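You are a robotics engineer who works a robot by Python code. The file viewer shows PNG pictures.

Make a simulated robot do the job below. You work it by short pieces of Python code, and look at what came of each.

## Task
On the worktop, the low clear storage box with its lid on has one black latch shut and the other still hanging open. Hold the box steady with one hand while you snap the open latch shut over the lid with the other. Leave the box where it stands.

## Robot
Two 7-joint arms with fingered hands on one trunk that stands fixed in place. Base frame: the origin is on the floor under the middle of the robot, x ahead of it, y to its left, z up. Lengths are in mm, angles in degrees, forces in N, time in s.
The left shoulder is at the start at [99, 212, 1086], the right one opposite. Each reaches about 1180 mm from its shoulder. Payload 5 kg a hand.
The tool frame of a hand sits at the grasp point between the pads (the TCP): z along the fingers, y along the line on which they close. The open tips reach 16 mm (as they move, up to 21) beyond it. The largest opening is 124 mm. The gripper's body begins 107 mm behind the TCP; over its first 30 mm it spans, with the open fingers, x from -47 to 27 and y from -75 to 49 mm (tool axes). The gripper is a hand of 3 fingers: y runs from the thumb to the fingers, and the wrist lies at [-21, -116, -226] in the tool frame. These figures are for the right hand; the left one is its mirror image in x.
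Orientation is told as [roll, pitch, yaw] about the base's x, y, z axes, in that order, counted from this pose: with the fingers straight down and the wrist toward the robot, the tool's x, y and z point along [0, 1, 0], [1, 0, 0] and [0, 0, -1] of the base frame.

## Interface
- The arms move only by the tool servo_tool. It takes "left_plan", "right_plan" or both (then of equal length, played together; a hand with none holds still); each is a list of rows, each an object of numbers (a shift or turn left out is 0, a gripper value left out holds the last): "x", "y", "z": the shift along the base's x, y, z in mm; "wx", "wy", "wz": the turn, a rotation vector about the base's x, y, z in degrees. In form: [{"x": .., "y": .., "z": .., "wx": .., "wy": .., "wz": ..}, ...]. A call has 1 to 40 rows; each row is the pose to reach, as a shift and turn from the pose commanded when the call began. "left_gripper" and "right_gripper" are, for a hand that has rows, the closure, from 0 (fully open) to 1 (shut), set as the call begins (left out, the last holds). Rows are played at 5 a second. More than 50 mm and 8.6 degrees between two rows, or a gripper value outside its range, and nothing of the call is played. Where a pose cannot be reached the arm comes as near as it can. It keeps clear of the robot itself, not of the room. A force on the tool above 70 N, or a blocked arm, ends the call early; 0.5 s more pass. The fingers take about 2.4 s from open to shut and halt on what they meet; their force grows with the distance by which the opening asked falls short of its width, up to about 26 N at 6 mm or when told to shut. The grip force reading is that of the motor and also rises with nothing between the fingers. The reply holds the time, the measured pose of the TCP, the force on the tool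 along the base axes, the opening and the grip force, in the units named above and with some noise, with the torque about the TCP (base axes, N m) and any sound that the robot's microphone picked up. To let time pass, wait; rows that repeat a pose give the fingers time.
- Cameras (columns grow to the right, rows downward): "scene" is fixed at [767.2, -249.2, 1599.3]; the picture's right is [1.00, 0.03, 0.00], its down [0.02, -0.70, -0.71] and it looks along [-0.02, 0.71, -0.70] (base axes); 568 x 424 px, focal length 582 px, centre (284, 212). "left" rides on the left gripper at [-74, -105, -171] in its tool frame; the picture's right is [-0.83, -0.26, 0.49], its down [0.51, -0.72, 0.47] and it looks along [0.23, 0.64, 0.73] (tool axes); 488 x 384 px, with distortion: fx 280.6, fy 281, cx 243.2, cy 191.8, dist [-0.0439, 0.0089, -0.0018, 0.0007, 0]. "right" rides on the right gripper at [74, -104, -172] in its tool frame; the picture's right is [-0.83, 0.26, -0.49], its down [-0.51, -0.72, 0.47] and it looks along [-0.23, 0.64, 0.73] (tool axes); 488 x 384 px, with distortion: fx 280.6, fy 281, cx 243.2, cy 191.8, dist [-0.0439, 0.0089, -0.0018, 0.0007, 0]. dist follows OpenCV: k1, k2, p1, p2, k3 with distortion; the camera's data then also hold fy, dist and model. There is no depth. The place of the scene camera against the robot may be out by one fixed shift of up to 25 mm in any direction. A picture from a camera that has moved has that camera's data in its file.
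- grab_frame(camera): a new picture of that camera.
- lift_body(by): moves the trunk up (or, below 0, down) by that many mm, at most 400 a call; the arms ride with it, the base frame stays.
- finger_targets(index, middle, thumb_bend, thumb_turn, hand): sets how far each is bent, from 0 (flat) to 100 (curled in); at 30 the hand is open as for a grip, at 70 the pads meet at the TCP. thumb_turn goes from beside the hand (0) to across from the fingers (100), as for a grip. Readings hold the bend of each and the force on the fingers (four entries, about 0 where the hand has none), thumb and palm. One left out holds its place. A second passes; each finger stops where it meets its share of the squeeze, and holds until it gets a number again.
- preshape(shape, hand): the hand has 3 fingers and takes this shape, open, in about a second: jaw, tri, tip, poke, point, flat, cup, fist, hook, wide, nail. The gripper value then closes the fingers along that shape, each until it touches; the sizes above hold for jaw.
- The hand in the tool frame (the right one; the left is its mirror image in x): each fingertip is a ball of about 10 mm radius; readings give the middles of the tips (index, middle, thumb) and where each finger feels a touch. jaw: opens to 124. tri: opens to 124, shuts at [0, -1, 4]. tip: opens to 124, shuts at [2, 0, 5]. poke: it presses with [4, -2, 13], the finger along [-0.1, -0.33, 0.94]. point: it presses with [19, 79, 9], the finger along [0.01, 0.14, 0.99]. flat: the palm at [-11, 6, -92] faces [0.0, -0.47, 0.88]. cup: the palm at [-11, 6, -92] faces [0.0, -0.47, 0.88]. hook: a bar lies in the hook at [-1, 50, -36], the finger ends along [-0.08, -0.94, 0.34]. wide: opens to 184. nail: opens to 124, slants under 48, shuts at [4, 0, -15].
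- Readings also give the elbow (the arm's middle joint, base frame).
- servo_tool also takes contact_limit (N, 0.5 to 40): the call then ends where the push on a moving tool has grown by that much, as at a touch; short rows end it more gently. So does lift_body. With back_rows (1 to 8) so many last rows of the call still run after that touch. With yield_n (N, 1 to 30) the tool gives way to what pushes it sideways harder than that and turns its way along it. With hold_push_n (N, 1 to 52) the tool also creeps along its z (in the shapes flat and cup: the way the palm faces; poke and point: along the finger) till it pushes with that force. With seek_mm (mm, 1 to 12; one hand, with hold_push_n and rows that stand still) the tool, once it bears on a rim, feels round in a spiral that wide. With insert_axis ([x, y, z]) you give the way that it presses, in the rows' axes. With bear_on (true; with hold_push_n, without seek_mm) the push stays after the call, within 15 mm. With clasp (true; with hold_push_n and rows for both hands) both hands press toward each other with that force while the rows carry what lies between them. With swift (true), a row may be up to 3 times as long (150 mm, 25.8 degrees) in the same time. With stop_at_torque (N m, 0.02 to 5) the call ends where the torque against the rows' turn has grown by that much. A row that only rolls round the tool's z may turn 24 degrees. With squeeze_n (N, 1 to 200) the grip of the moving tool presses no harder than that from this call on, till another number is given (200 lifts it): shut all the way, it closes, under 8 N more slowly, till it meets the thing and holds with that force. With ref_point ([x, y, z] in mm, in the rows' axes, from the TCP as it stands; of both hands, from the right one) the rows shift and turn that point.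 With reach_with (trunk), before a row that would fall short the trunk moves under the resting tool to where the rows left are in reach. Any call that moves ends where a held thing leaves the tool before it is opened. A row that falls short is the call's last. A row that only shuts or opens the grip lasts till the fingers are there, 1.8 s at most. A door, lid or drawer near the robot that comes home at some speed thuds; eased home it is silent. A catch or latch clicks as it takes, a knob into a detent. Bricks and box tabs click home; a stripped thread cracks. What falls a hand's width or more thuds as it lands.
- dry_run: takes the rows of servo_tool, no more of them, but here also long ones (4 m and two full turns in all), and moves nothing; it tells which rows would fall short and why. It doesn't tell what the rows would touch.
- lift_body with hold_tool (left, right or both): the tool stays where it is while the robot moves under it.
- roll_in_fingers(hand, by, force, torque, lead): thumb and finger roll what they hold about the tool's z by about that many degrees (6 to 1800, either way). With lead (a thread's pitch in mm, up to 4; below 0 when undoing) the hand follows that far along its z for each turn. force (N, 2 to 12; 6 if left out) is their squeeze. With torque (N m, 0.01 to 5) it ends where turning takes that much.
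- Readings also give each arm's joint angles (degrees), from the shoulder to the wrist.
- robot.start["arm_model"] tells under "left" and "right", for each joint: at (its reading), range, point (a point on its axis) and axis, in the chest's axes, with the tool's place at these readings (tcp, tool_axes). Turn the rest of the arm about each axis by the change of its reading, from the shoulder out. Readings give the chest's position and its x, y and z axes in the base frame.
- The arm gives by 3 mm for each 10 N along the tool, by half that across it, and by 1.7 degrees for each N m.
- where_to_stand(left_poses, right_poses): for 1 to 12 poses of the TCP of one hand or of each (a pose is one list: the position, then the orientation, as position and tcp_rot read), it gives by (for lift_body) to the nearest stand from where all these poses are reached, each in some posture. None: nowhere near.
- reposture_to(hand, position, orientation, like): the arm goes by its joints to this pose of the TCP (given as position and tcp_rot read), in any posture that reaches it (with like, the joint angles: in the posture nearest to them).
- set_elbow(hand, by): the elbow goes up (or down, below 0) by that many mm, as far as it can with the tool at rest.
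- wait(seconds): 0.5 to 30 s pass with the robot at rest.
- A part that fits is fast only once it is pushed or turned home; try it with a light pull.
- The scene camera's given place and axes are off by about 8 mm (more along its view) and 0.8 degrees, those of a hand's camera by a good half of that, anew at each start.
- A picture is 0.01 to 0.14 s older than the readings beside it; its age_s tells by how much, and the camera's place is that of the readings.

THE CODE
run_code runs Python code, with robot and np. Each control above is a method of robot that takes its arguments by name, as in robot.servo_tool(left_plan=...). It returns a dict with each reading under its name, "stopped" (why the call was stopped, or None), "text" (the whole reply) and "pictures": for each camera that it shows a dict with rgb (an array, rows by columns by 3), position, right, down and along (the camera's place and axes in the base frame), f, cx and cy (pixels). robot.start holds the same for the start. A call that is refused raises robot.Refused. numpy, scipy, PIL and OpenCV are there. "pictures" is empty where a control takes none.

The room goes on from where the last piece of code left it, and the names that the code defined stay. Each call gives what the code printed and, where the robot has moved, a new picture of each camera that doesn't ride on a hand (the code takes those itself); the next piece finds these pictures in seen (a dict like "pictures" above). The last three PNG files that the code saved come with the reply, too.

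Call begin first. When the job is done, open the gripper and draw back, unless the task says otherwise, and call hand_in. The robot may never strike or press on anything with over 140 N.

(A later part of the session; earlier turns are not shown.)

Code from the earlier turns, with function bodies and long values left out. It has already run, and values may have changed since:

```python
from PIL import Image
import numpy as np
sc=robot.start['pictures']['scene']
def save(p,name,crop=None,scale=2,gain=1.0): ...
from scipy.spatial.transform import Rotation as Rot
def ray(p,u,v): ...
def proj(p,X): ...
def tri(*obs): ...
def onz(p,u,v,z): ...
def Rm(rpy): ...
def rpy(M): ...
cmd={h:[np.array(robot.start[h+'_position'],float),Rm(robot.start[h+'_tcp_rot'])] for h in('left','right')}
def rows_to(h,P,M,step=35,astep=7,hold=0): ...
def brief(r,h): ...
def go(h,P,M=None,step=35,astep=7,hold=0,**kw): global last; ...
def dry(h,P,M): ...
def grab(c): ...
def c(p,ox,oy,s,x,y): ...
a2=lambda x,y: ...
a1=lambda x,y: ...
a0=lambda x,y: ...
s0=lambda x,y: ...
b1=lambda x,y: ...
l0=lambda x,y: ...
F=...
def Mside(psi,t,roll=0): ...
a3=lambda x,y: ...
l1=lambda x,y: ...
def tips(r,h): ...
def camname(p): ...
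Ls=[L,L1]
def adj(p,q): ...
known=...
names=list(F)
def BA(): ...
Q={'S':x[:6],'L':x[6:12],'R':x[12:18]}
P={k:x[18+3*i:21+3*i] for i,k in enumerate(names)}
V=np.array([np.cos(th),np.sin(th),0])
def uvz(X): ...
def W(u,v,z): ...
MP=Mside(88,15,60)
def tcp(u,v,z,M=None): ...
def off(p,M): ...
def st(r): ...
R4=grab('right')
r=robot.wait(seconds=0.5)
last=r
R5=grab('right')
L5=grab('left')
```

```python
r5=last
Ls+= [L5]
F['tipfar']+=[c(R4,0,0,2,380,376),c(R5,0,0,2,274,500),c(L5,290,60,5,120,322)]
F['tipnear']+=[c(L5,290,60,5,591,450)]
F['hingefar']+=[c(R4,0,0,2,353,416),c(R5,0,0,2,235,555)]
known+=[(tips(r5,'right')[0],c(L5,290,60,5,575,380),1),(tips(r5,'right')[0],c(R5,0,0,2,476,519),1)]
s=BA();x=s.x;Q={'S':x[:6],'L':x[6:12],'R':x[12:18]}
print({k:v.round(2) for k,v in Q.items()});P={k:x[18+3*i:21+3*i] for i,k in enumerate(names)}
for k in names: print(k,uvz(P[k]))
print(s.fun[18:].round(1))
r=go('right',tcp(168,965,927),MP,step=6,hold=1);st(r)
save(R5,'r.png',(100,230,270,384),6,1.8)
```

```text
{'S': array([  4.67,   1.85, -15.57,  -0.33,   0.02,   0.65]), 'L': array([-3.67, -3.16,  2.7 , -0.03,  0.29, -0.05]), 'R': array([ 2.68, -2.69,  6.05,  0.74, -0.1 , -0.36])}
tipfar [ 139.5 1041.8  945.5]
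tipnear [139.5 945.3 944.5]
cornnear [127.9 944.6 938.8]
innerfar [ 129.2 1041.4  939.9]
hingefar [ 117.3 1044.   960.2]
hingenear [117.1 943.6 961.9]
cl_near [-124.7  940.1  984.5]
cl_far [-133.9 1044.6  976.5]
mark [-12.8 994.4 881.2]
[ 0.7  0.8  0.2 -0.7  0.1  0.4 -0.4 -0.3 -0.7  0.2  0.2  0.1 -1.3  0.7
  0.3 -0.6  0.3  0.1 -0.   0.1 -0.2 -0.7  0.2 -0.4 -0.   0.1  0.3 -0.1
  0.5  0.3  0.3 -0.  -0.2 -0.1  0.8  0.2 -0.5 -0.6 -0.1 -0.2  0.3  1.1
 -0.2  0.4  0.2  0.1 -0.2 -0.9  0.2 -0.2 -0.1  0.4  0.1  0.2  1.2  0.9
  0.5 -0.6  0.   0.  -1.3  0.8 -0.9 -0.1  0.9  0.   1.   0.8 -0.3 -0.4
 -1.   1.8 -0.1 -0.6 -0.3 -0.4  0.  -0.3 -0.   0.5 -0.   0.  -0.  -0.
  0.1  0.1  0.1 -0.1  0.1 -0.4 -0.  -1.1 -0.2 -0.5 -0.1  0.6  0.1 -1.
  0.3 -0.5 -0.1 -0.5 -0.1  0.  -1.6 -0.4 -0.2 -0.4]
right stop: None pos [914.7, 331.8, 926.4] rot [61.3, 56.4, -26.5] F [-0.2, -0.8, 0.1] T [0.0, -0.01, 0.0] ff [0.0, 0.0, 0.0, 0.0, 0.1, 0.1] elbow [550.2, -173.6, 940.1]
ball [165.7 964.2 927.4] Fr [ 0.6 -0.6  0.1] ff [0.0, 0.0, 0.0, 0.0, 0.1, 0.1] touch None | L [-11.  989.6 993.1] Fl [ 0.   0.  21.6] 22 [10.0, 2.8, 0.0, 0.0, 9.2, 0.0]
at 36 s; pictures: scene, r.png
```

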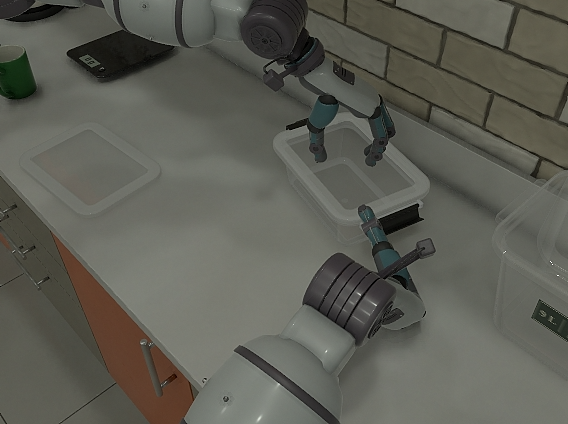

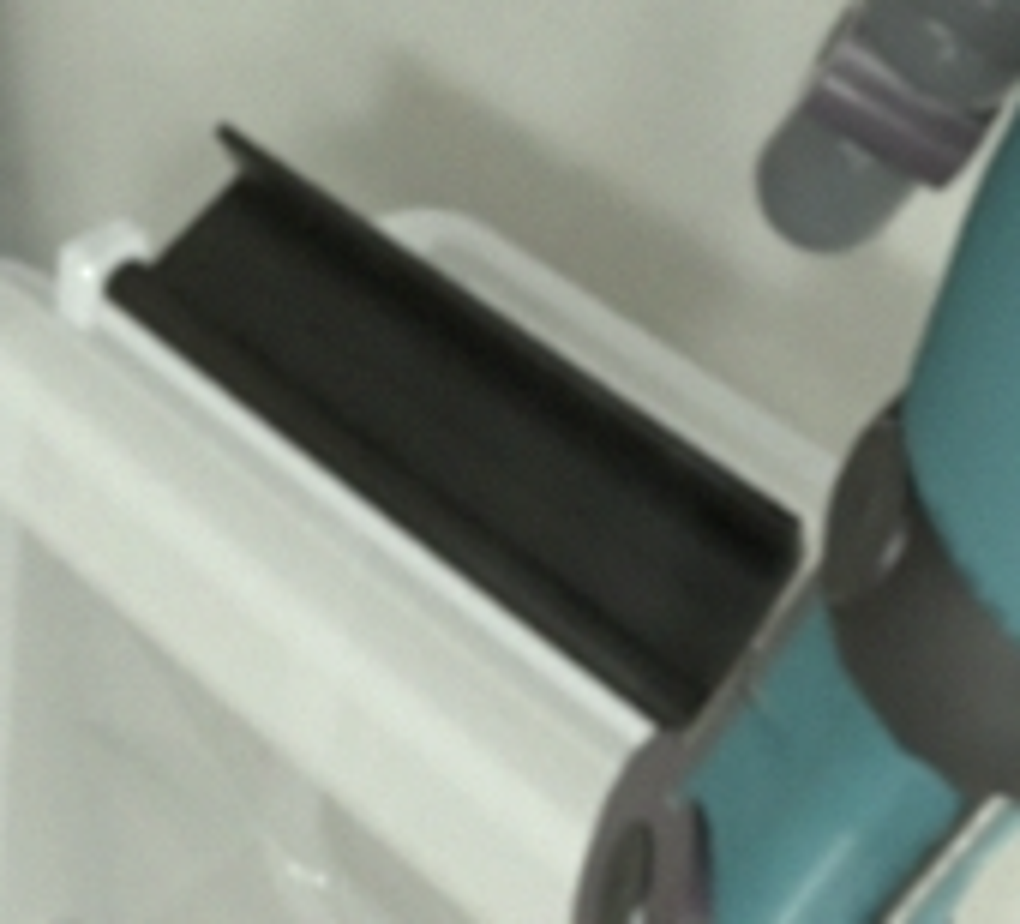

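```python
def look(tag=''):
    global Rn,Ln
    Rn=grab('right');Ln=grab('left')
    save(Rn,'r.png',(110,170,310,340),5,1.6);save(Ln,'l.png',(290,60,488,220),5,1.4)
r=go('right',tcp(150,960,925.5),MP,step=5,contact_limit=3);st(r)
if not r['stopped']:
    r=go('right',tcp(120,960,925.5),MP,step=3,contact_limit=2.5);st(r)
look()
```

```text
right stop: None pos [903.2, 344.0, 925.3] rot [61.4, 56.3, -26.5] F [0.3, -0.3, 0.4] T [0.03, 0.01, -0.02] ff [0.0, 0.0, 0.0, 0.1, 0.0, 0.0] elbow [550.2, -173.6, 940.1]
ball [149.4 960.4 926.3] Fr [0.4 0.1 0.4] ff [0.0, 0.0, 0.0, 0.1, 0.0, 0.0] touch None | L [-11.1 989.5 992.6] Fl [-0.2  0.4 21.7] 22 [8.6, 2.4, 0.1, 0.0, 10.6, 0.0]
right stop: None pos [886.9, 371.2, 925.3] rot [61.4, 56.4, -26.6] F [-0.2, -0.6, 1.1] T [-0.03, 0.02, 0.01] ff [0.0, 0.1, 0.0, 0.0, 0.1, 0.0] elbow [556.5, -167.9, 958.2]
ball [117.7 959.8 926.3] Fr [ 0.4 -0.5  1.1] ff [0.0, 0.1, 0.0, 0.0, 0.1, 0.0] touch None | L [-10.9 989.7 992.5] Fl [ 0.2 -0.4 20.5] 22 [7.8, 7.8, 0.0, 0.0, 5.5, 0.1]
at 41 s; pictures: scene, r.png, l.png
```

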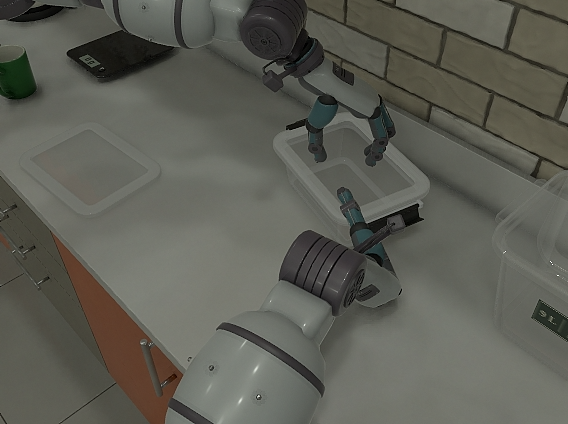

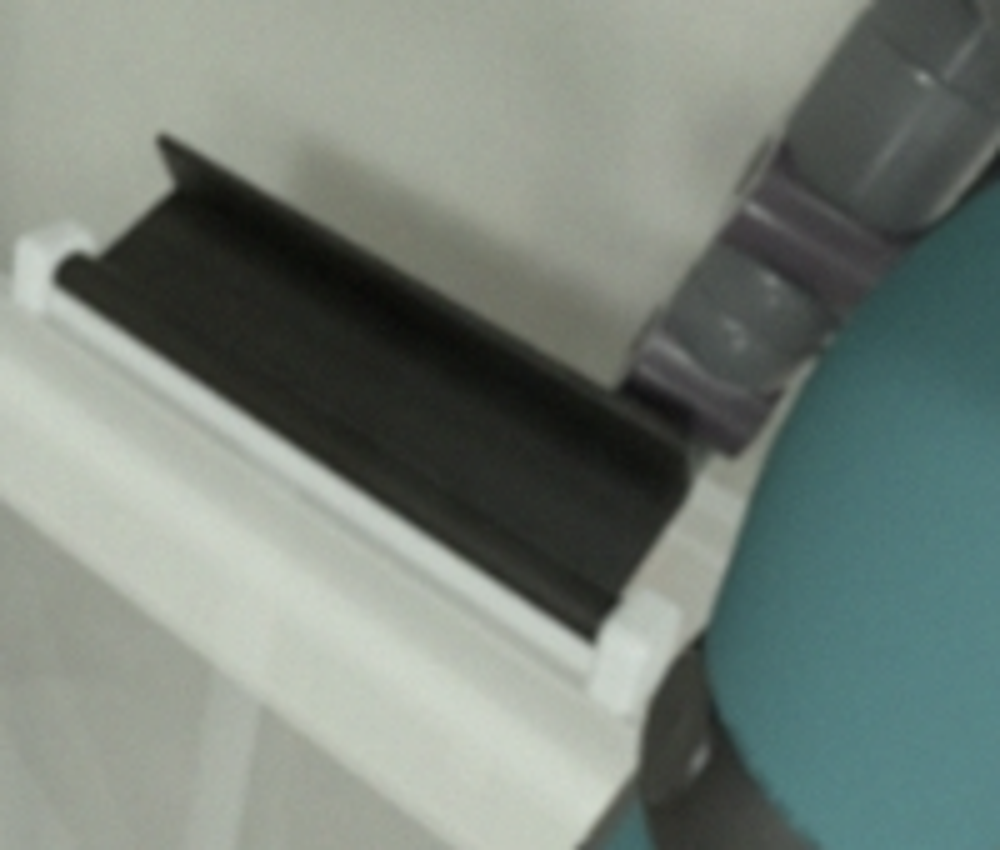

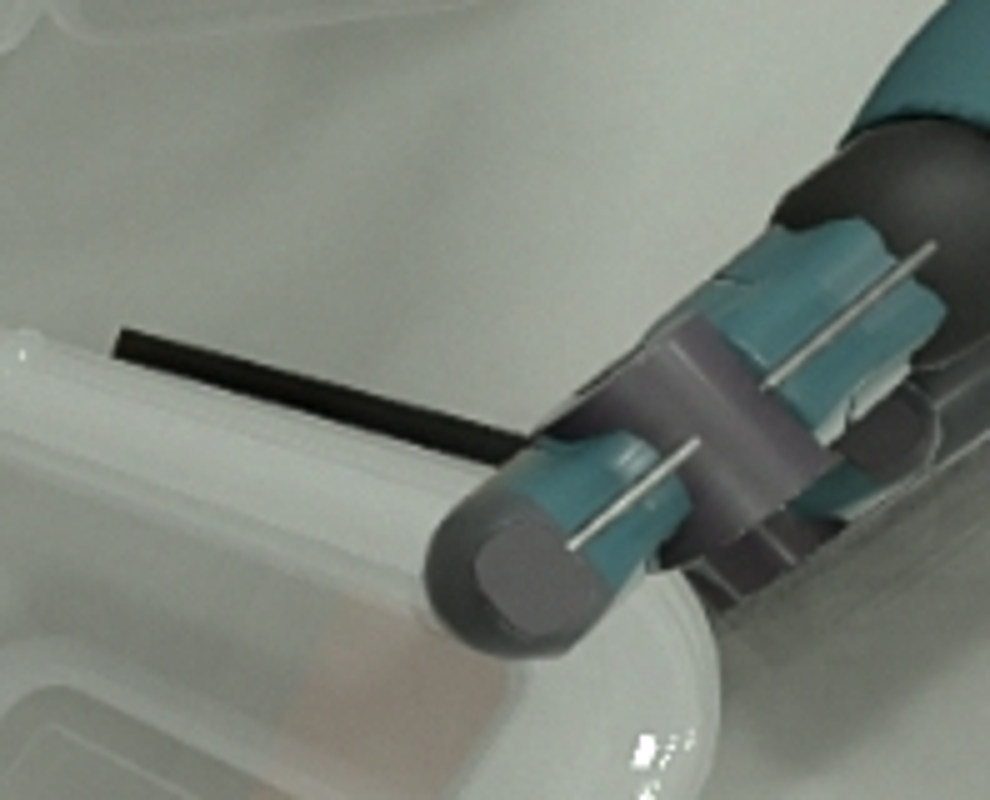

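```python
HU,HZ=118,958
def path(pts,sub=2,**kw):
    global last
    p0,M0=cmd['right'];w=Rot.from_matrix(MP@M0.T).as_rotvec(degrees=True);rows=[];prev=p0
    for du,v,dz in pts:
        T=tcp(HU+du+1.0,v,HZ+dz-0.8)
        for i in range(sub):
            d=prev+(T-prev)*(i+1)/sub-p0
            rows.append(dict(zip(['x','y','z','wx','wy','wz'],map(float,np.r_[d,w]))))
        prev=T
    r=robot.servo_tool(right_plan=rows,**kw);last=r
    cmd['right']=[np.array(r['right_position'],float),Rm(r['right_tcp_rot'])] if r['stopped'] else [T,MP]
    brief(r,'right');st(r);return r
r=path([(0,965,-31),(4,966,-27.5),(9,966,-23.5),(13,966,-18.5),(16,967,-12)],contact_limit=6)
look()
```

```text
right stop: None pos [899.4, 361.1, 946.2] rot [61.4, 56.3, -26.5] F [-0.3, -0.3, -0.6] T [0.01, 0.01, 0.01] ff [0.1, 0.1, 0.0, 0.0, 0.0, 0.0] elbow [567.1, -178.2, 988.2]
ball [132.7 965.6 947.2] Fr [ 0.1 -0.4 -0.6] ff [0.1, 0.1, 0.0, 0.0, 0.0, 0.0] touch None | L [-11.  989.7 992.8] Fl [-0.9 -0.1 22.2] 22 [7.5, 5.8, 0.1, 0.0, 8.2, 0.1]
at 44 s; pictures: scene, r.png, l.png
```

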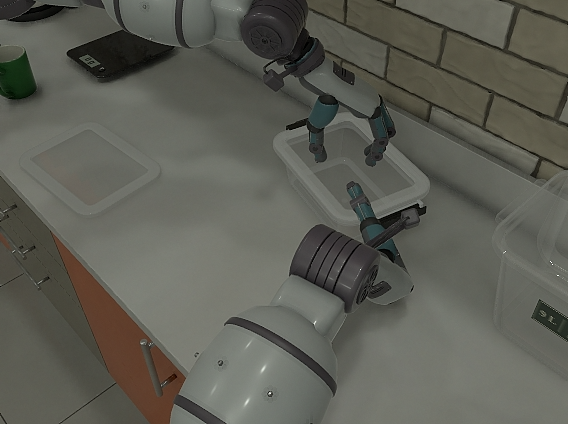

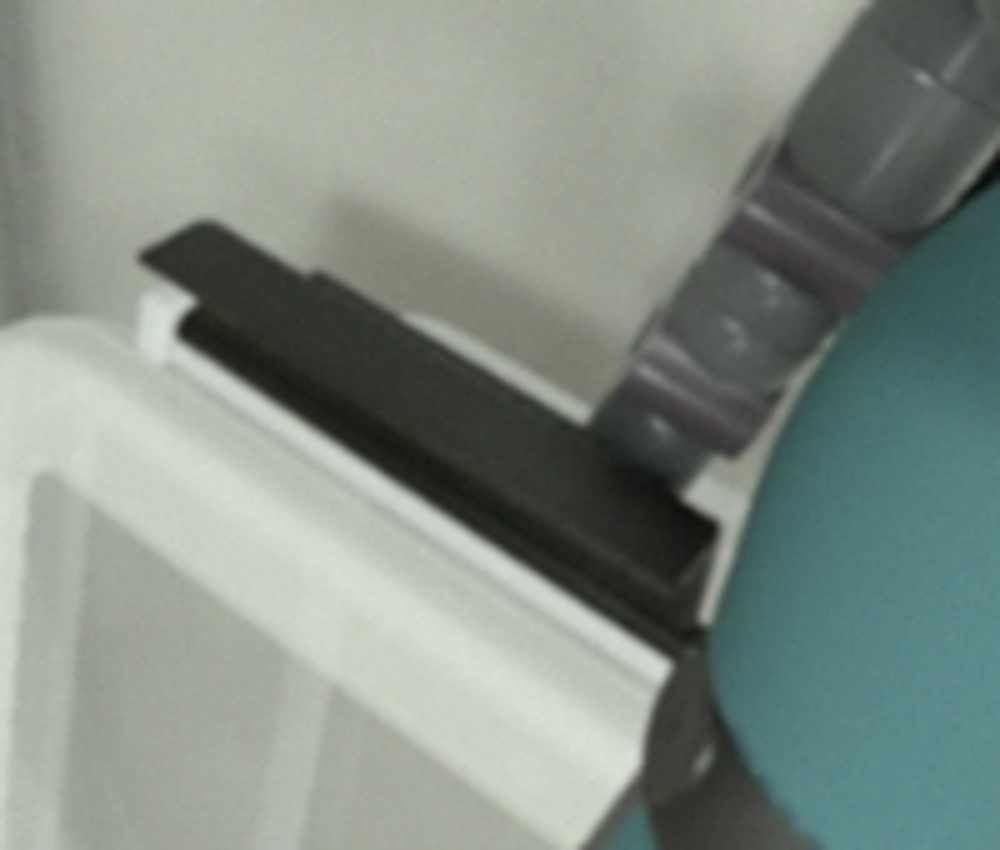

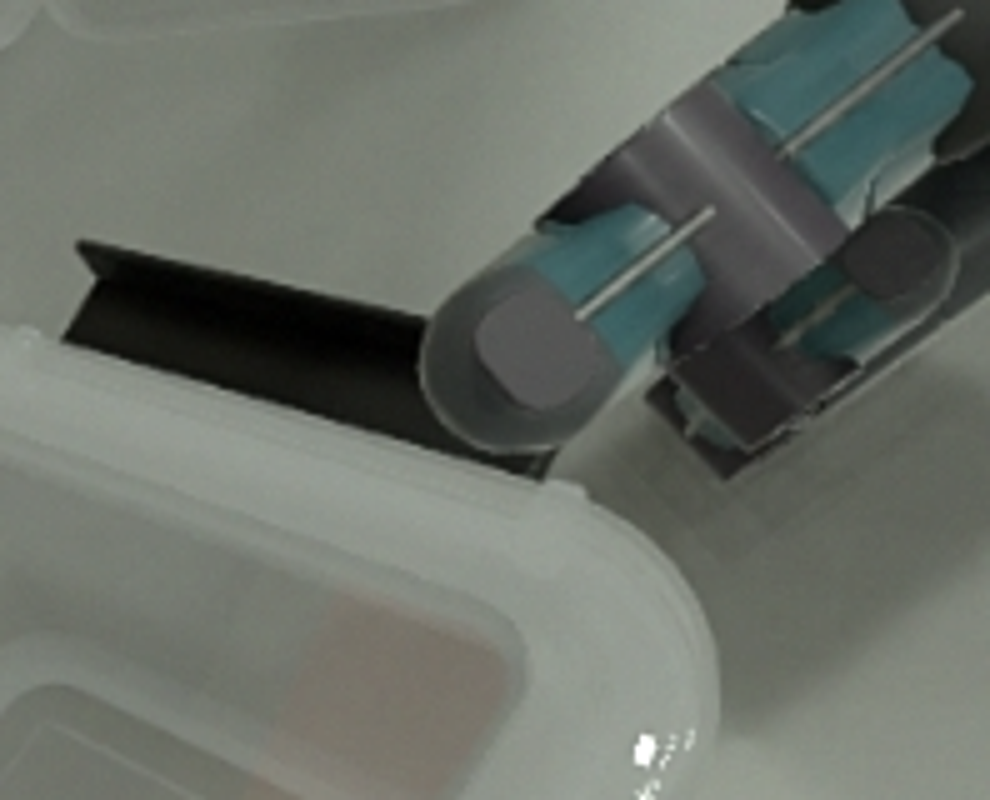

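```python
r=path([(18,972,-5),(20,978,2),(20,983,8),(18.5,986,12.5)],contact_limit=5)
look()
```

```text
right stop: None pos [918.2, 368.7, 968.6] rot [61.9, 56.3, -26.1] F [-0.1, 0.4, -0.6] T [0.01, 0.01, -0.01] ff [0.1, 0.0, 0.0, 0.0, 0.1, 0.1] elbow [572.4, -166.8, 1032.4]
  >> heard: click
ball [135.5 985.7 969.6] Fr [-0.4  0.1 -0.6] ff [0.1, 0.0, 0.0, 0.0, 0.1, 0.1] touch None | L [-10.8 989.5 993.1] Fl [ 0.5  0.1 20.9] 22 [7.8, 4.7, 0.1, 0.0, 9.3, 0.1]
at 46 s; pictures: scene, r.png, l.png
```

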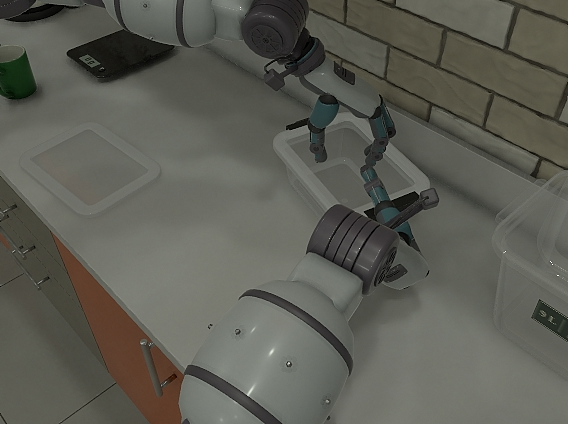

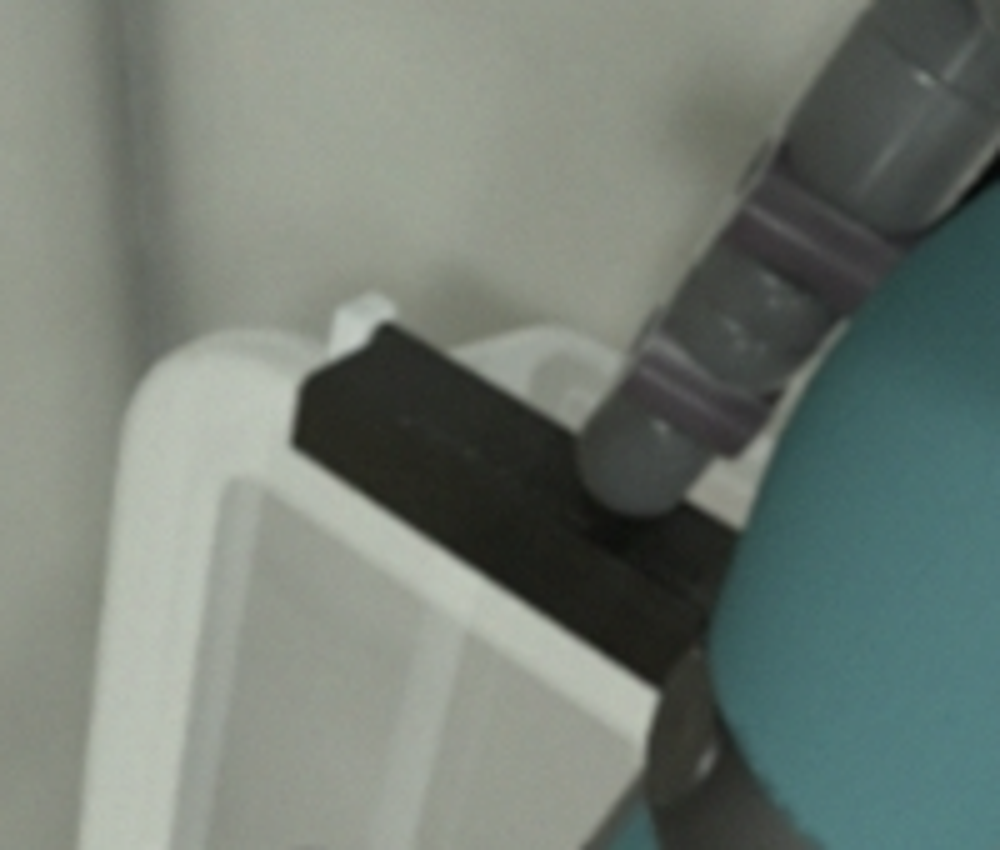

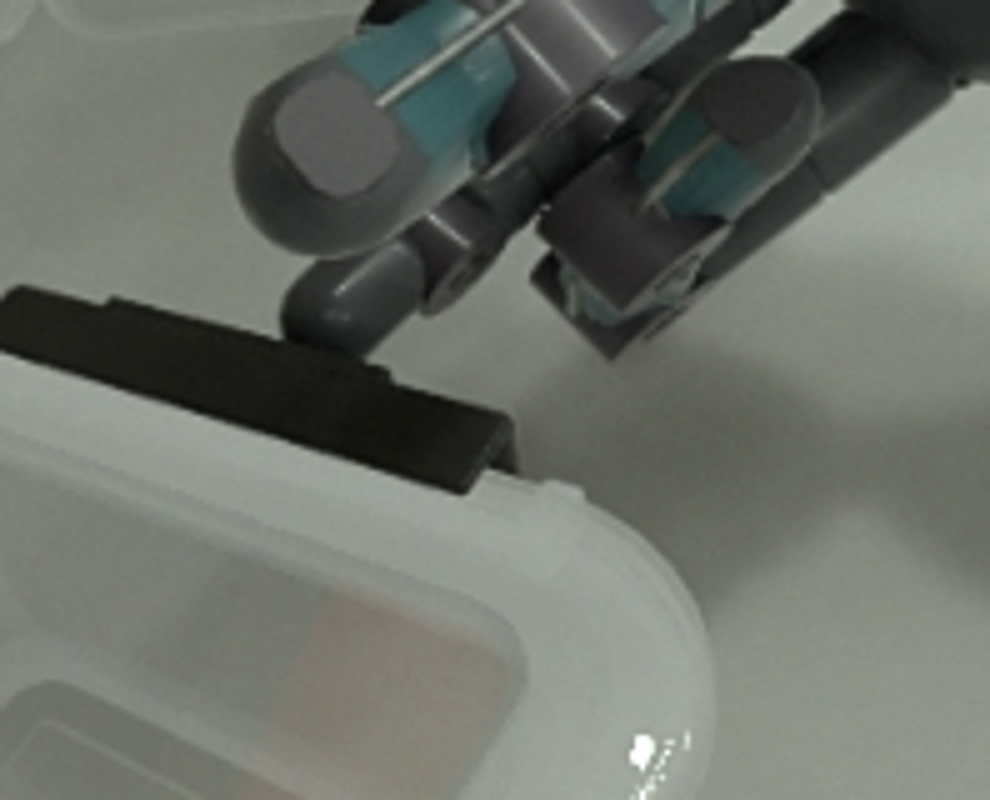

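```python
Ra=adj(Rn,Q['R']);La=adj(Ln,Q['L'])
save(Ln,'l.png',(265,95,415,175),6,1.6)
# hook's far tip and near tip
X=onz(Ra,*c(Ra,110,170,5,293,443)[1:],981);print('far hook tip at z981 (right cam)',uvz(X))
X=onz(La,*c(La,290,60,5,465,495)[1:],981);print('near hook tip at z981 (left cam)',uvz(X))
r=path([(17,988,16),(13,989,17),(9,989,17),(5,989,17)],sub=3,contact_limit=9)
Rn2=grab('right');save(Rn2,'r.png',(110,170,310,340),5,1.6)
Ln2=grab('left');save(Ln2,'l2.png',(265,95,415,175),6,1.6)
```

```text
far hook tip at z981 (right cam) [ 108.9 1039.7  981. ]
near hook tip at z981 (left cam) [102.7 944.4 981. ]
right stop: stopped in row 12 (right hand): the force on the tool changed by as much as was asked; the commanded pose now lies on the row's line, as far along as the tool got pos [917.0, 375.5, 972.3] rot [61.6, 56.3, -26.2] F [1.8, -1.7, -1.1] T [0.0, -0.04, -0.06] ff [2.5, 0.0, 0.0, 0.0, 0.0, 0.0] elbow [573.9, -166.5, 1053.7]
ball [129.8 987.  972.6] Fr [ 2.4  0.7 -1.1] ff [2.5, 0.0, 0.0, 0.0, 0.0, 0.0] touch [[4.0, -5.0, 9.6], None, None] | L [-11.1 989.8 992.9] Fl [-1.7  0.3 22.5] 22 [7.1, 6.1, 0.0, 0.0, 9.5, 0.0]
at 49 s; pictures: scene, l.png, r.png, l2.png
```

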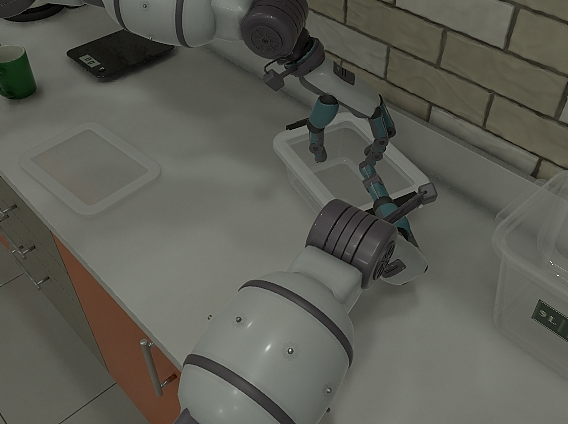

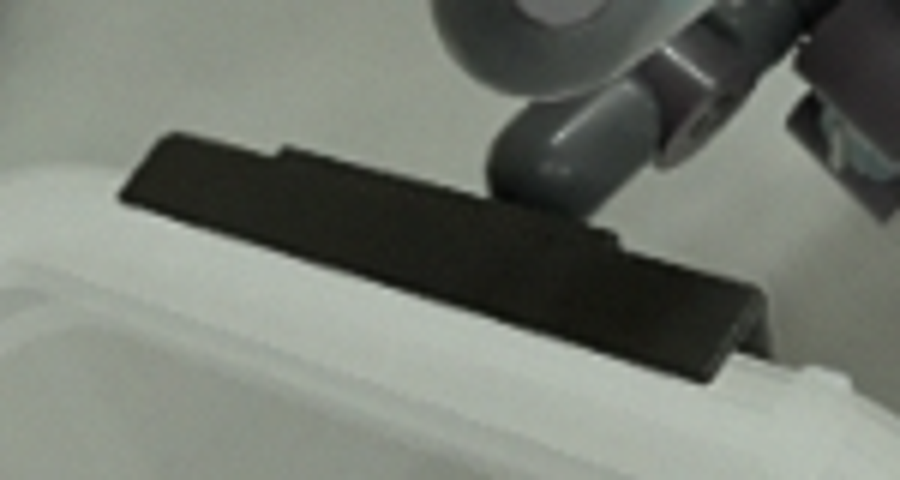

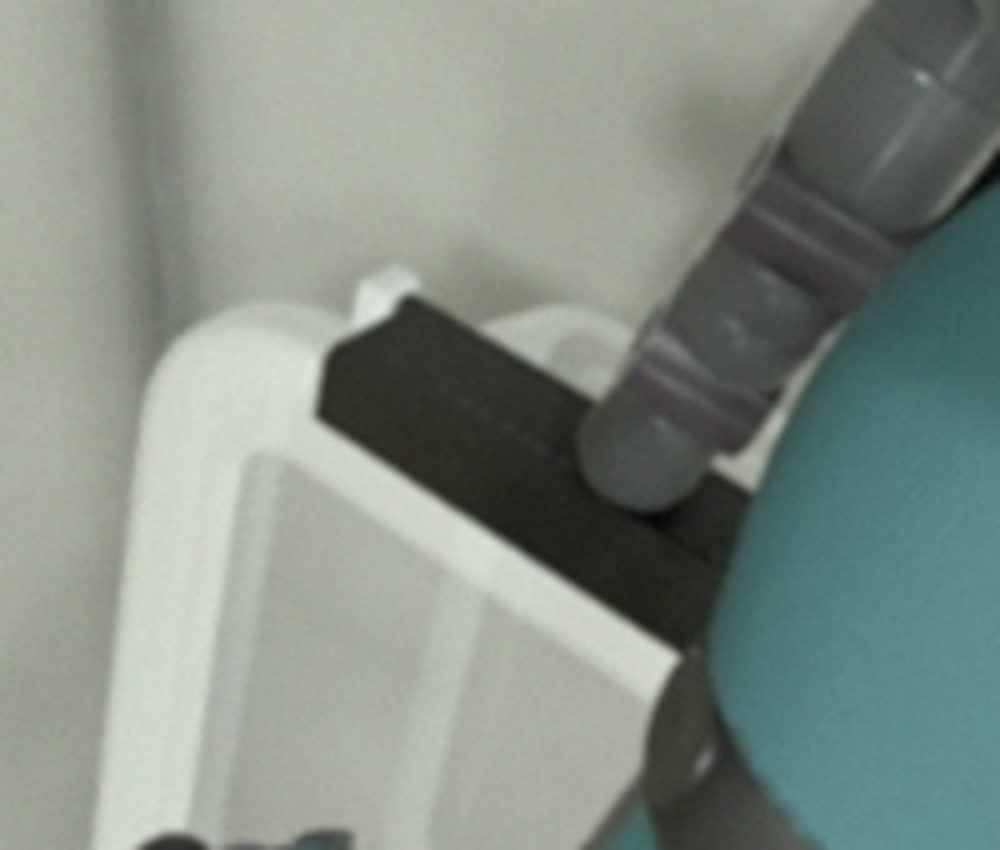

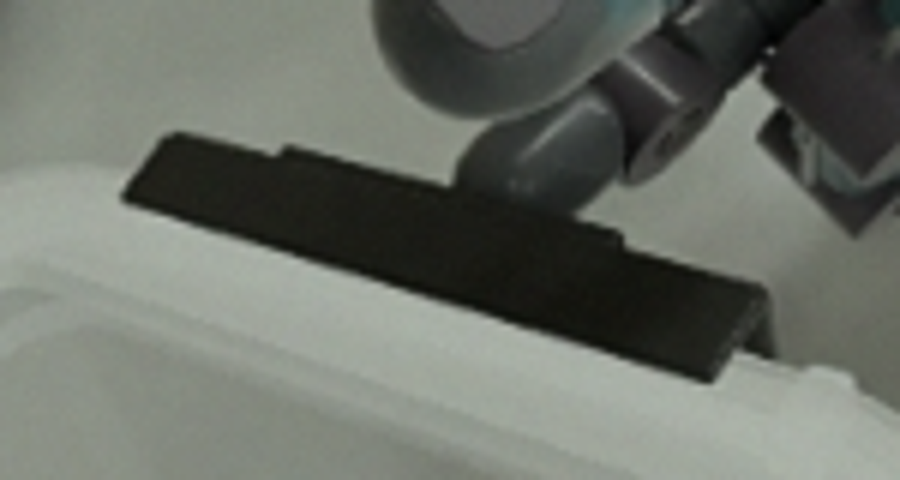

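```python
for n,(a,b) in dict(hooktip=((293,443),(118,195)),corner=((303,378),(172,132))).items():
    X,e=tri(c(Ra,110,170,5,*a),c(La,265,95,6,*b));print(n,uvz(X),e)
for n,b in dict(hooktip=(712,378),corner=(765,290),plate=(775,357)).items():
    o,d=ray(*c(La,265,95,6,*b));t=(945-o@V)/(d@V);print('near',n,uvz(o+t*d))
for n,a in dict(hooktip=(293,443),corner=(303,378),hinge=(388,322)).items():
    o,d=ray(*c(Ra,110,170,5,*a));t=(1042-o@V)/(d@V);print('far',n,uvz(o+t*d))
r=path([(9,987,16),(5,987,16),(1,987,16)],sub=4,contact_limit=13)
Ln3=grab('left');save(Ln3,'l2.png',(265,95,415,175),6,1.6)
```

```text
hooktip [ 105.7 1042.5  978.1] [0.3, 0.3]
corner [ 119.3 1041.8  978.2] [0.3, 0.3]
near hooktip [104.5 945.  979.5]
near corner [117.2 945.  980.6]
near plate [117.2 945.  966.5]
far hooktip [ 106.1 1042.   978.2]
far corner [ 119.3 1042.   978.5]
far hinge [ 122.  1042.   958.4]
right stop: None pos [914.7, 376.8, 974.5] rot [61.3, 56.6, -27.1] F [5.6, -14.1, -0.9] T [-0.04, -0.03, -0.07] ff [14.7, 0.1, 0.1, 0.0, 0.0, 0.0] elbow [574.9, -165.4, 1064.5]
ball [127.9 987.7 972.6] Fr [15.  -2.2 -0.9] ff [14.7, 0.1, 0.1, 0.0, 0.0, 0.0] touch [[-1.0, 2.9, 11.7], None, None] | L [-12.5 988.6 991.4] Fl [-6.1  1.7 22.2] 22 [5.3, 8.6, 0.1, 0.1, 7.8, 0.1]
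at 52 s; pictures: scene, l2.png
```

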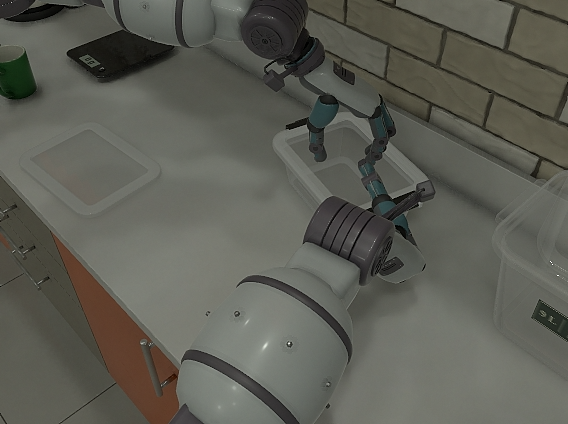

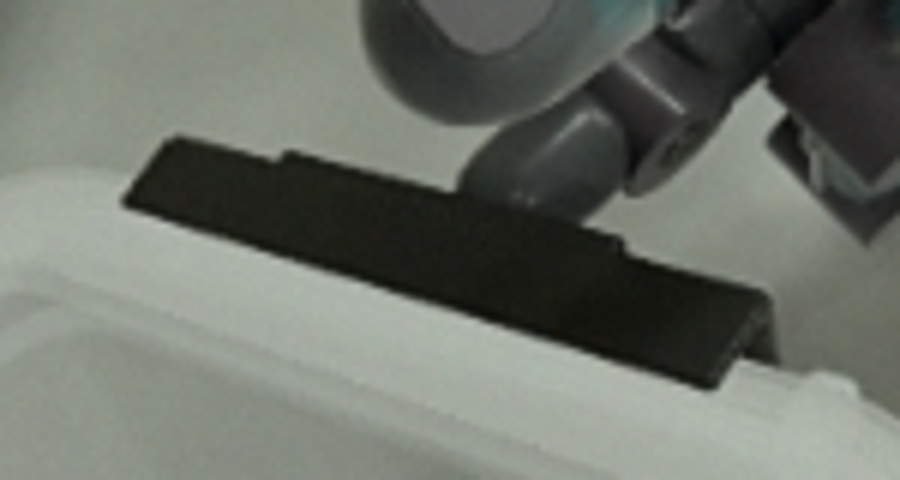

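```python
r=go('right',tcp(150,975,976),MP,step=6);st(r)
r=go('right',tcp(170,880,1080),MP,step=25);st(r)
cmd['left']=[np.array(r['left_position'],float),Rm(r['left_tcp_rot'])]
r=go('left',cmd['left'][0]+[0,0,25],step=4)
r=go('left',[740,500,1140],Rm([0,0,0]),step=30,left_gripper=0.0,hold=2)
Ln=grab('left');save(Ln,'l.png',gain=1.3)
```

```text
right stop: None pos [914.2, 353.0, 976.2] rot [61.5, 56.7, -26.5] F [0.2, -0.6, 0.2] T [-0.01, 0.02, -0.04] ff [0.0, 0.0, 0.1, 0.0, 0.0, 0.1] elbow [575.2, -187.2, 1059.4]
ball [148.7 974.4 977.7] Fr [ 0.6 -0.1  0.2] ff [0.0, 0.0, 0.1, 0.0, 0.0, 0.1] touch None | L [-13.4 988.2 991.9] Fl [-3.5  0.2 21.1] 22 [3.0, 9.0, 0.0, 0.0, 9.3, 0.0]
right stop: None pos [844.0, 289.4, 1080.9] rot [61.5, 56.6, -26.5] F [-0.7, -0.1, 0.3] T [-0.02, -0.01, 0.02] ff [0.0, 0.1, 0.0, 0.0, 0.0, 0.0] elbow [571.5, -287.7, 1111.1]
ball [ 168.8  881.8 1082.4] Fr [-0.3 -0.7  0.3] ff [0.0, 0.1, 0.0, 0.0, 0.0, 0.0] touch None | L [-13.2 989.4 991.5] Fl [-1.7 -0.4 21.9] 22 [9.0, 5.1, 0.0, 0.0, 8.4, 0.1]
left stop: None pos [851.5, 505.0, 1003.1] rot [0.0, 0.8, -0.1] F [-0.2, 0.3, -0.5] T [-0.02, 0.03, 0.01] ff [0.0, 0.0, 0.0, 0.0, 0.1, 0.1] elbow [303.6, 611.5, 1261.5]
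left stop: None pos [739.9, 499.1, 1139.2] rot [0.0, 0.1, 0.0] F [-0.1, 0.4, 0.1] T [-0.01, -0.03, 0.02] ff [0.1, 0.0, 0.0, 0.1, 0.1, 0.0] elbow [209.4, 641.5, 1270.5]
at 59 s; pictures: scene, l.png
```

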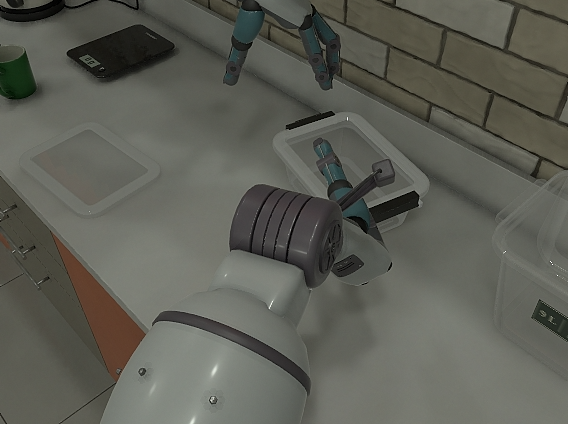

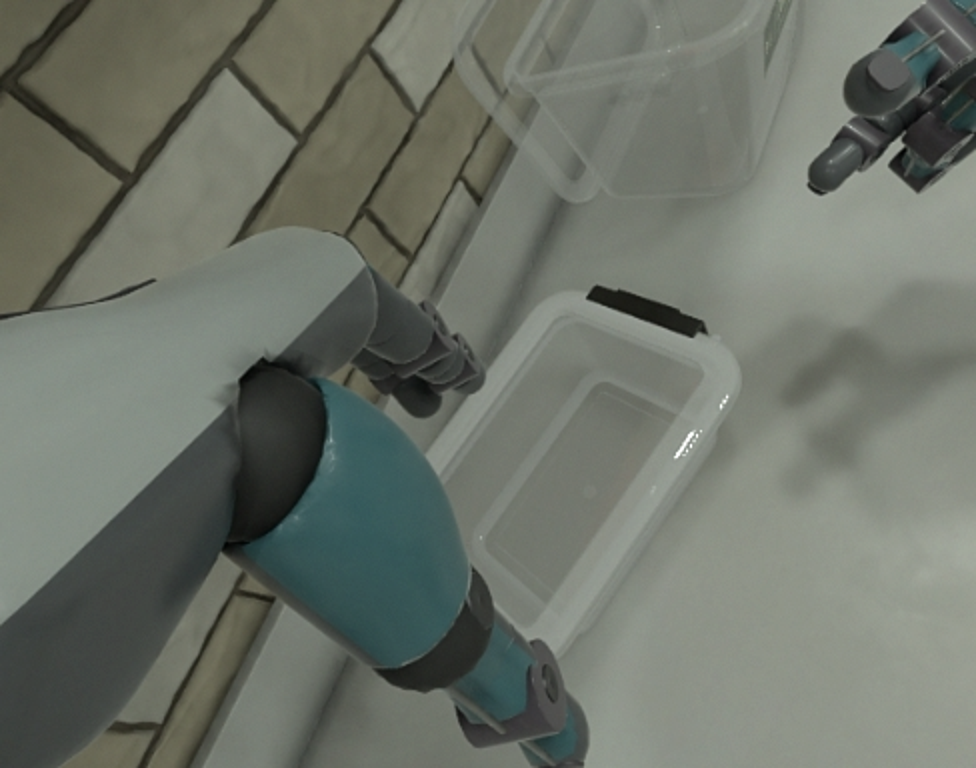

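```python
r=go('right',[740,130,1140],Mside(60,35,10),step=30)
r=robot.preshape(shape='jaw',hand='right')
r=go('right',[666,0,1140],Rm([0,0,10]),step=30,right_gripper=0.0)
r=go('left',[600,510,1165],Rm([0,0,0]),step=30)
r=robot.wait(seconds=2);print(r['left_width'],r['right_width'])
S2=grab('scene')
def cr(p): return Image.fromarray(np.clip(p['rgb']*1.6,0,255).astype(np.uint8)).crop((260,95,440,260)).resize((720,660),Image.BICUBIC)
im=Image.new('RGB',(1440,660));im.paste(cr(sc),(0,0));im.paste(cr(S2),(720,0));im.save('cmp.png')
d=np.abs(S2['rgb'].astype(int)-sc['rgb'].astype(int)).sum(2);Image.fromarray(np.clip(d*3,0,255).astype(np.uint8)).resize((1136,848)).save('diff.png')
```

```text
right stop: None pos [739.7, 132.1, 1141.9] rot [54.7, 8.3, -36.0] F [-0.8, 0.1, -0.7] T [-0.03, 0.03, 0.0] ff [0.0, 0.0, 0.0, 0.0, 0.0, 0.1] elbow [511.2, -409.3, 1236.2]
right stop: None pos [668.5, 0.1, 1140.6] rot [-0.1, 0.0, 9.8] F [-0.7, -0.2, 0.7] T [0.02, 0.01, -0.01] ff [0.0, 0.0, 0.1, 0.0, 0.0, 0.0] elbow [462.6, -463.4, 1277.9]
left stop: None pos [601.8, 508.3, 1162.9] rot [-0.1, -0.3, 0.0] F [-0.2, 0.9, 0.3] T [-0.01, 0.03, -0.03] ff [0.1, 0.1, 0.0, 0.0, 0.0, 0.0] elbow [134.6, 685.5, 1164.5]
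122.8 117.1
at 70 s; pictures: scene, cmp.png, diff.png
```

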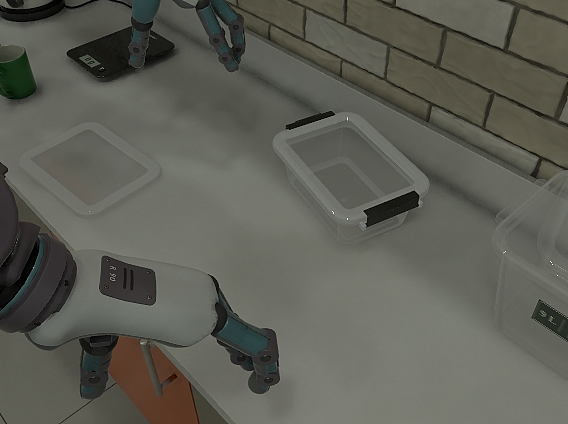

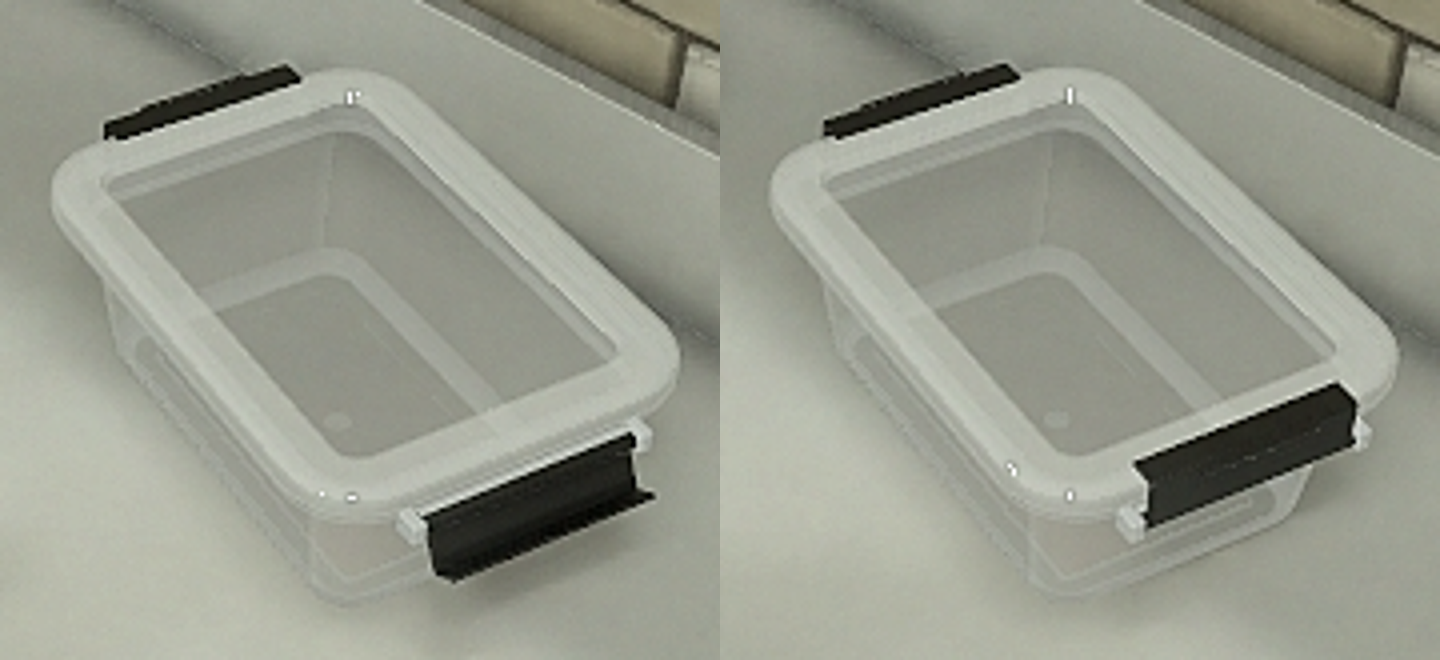

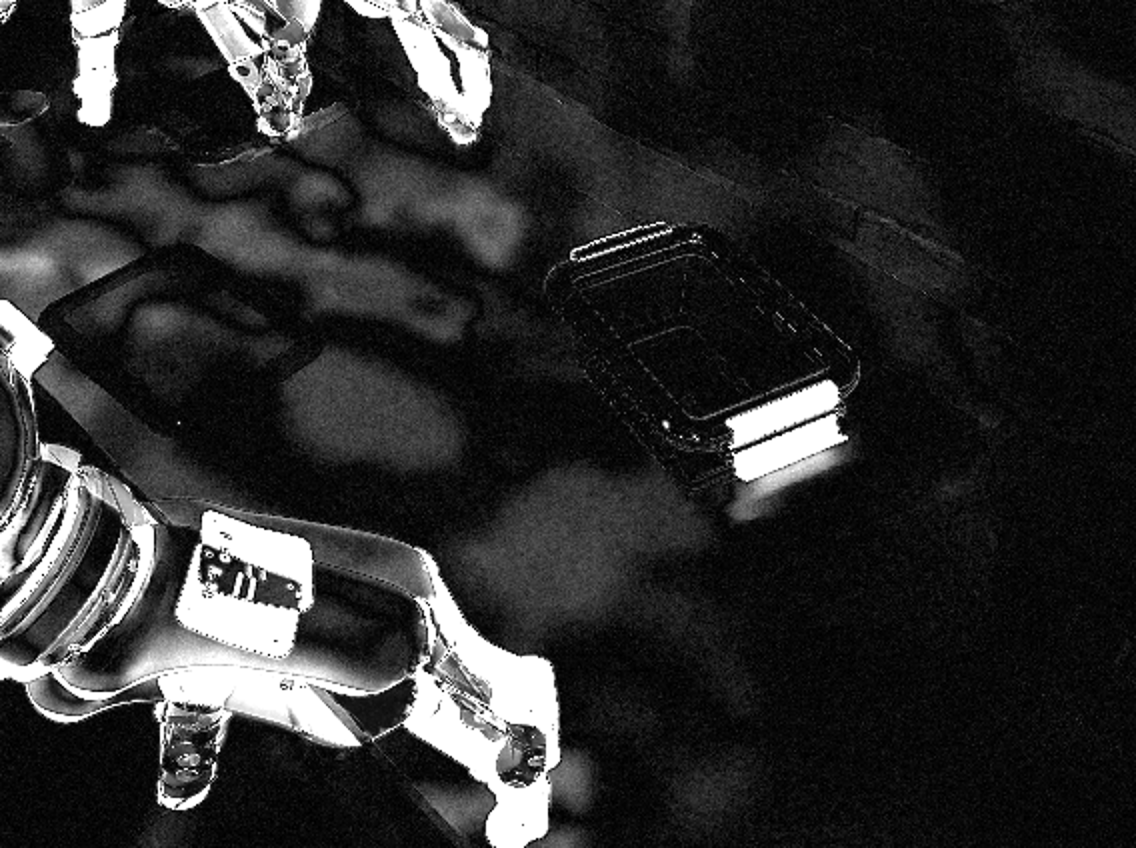

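Request:
hand_in()

```text
Handed in.
```

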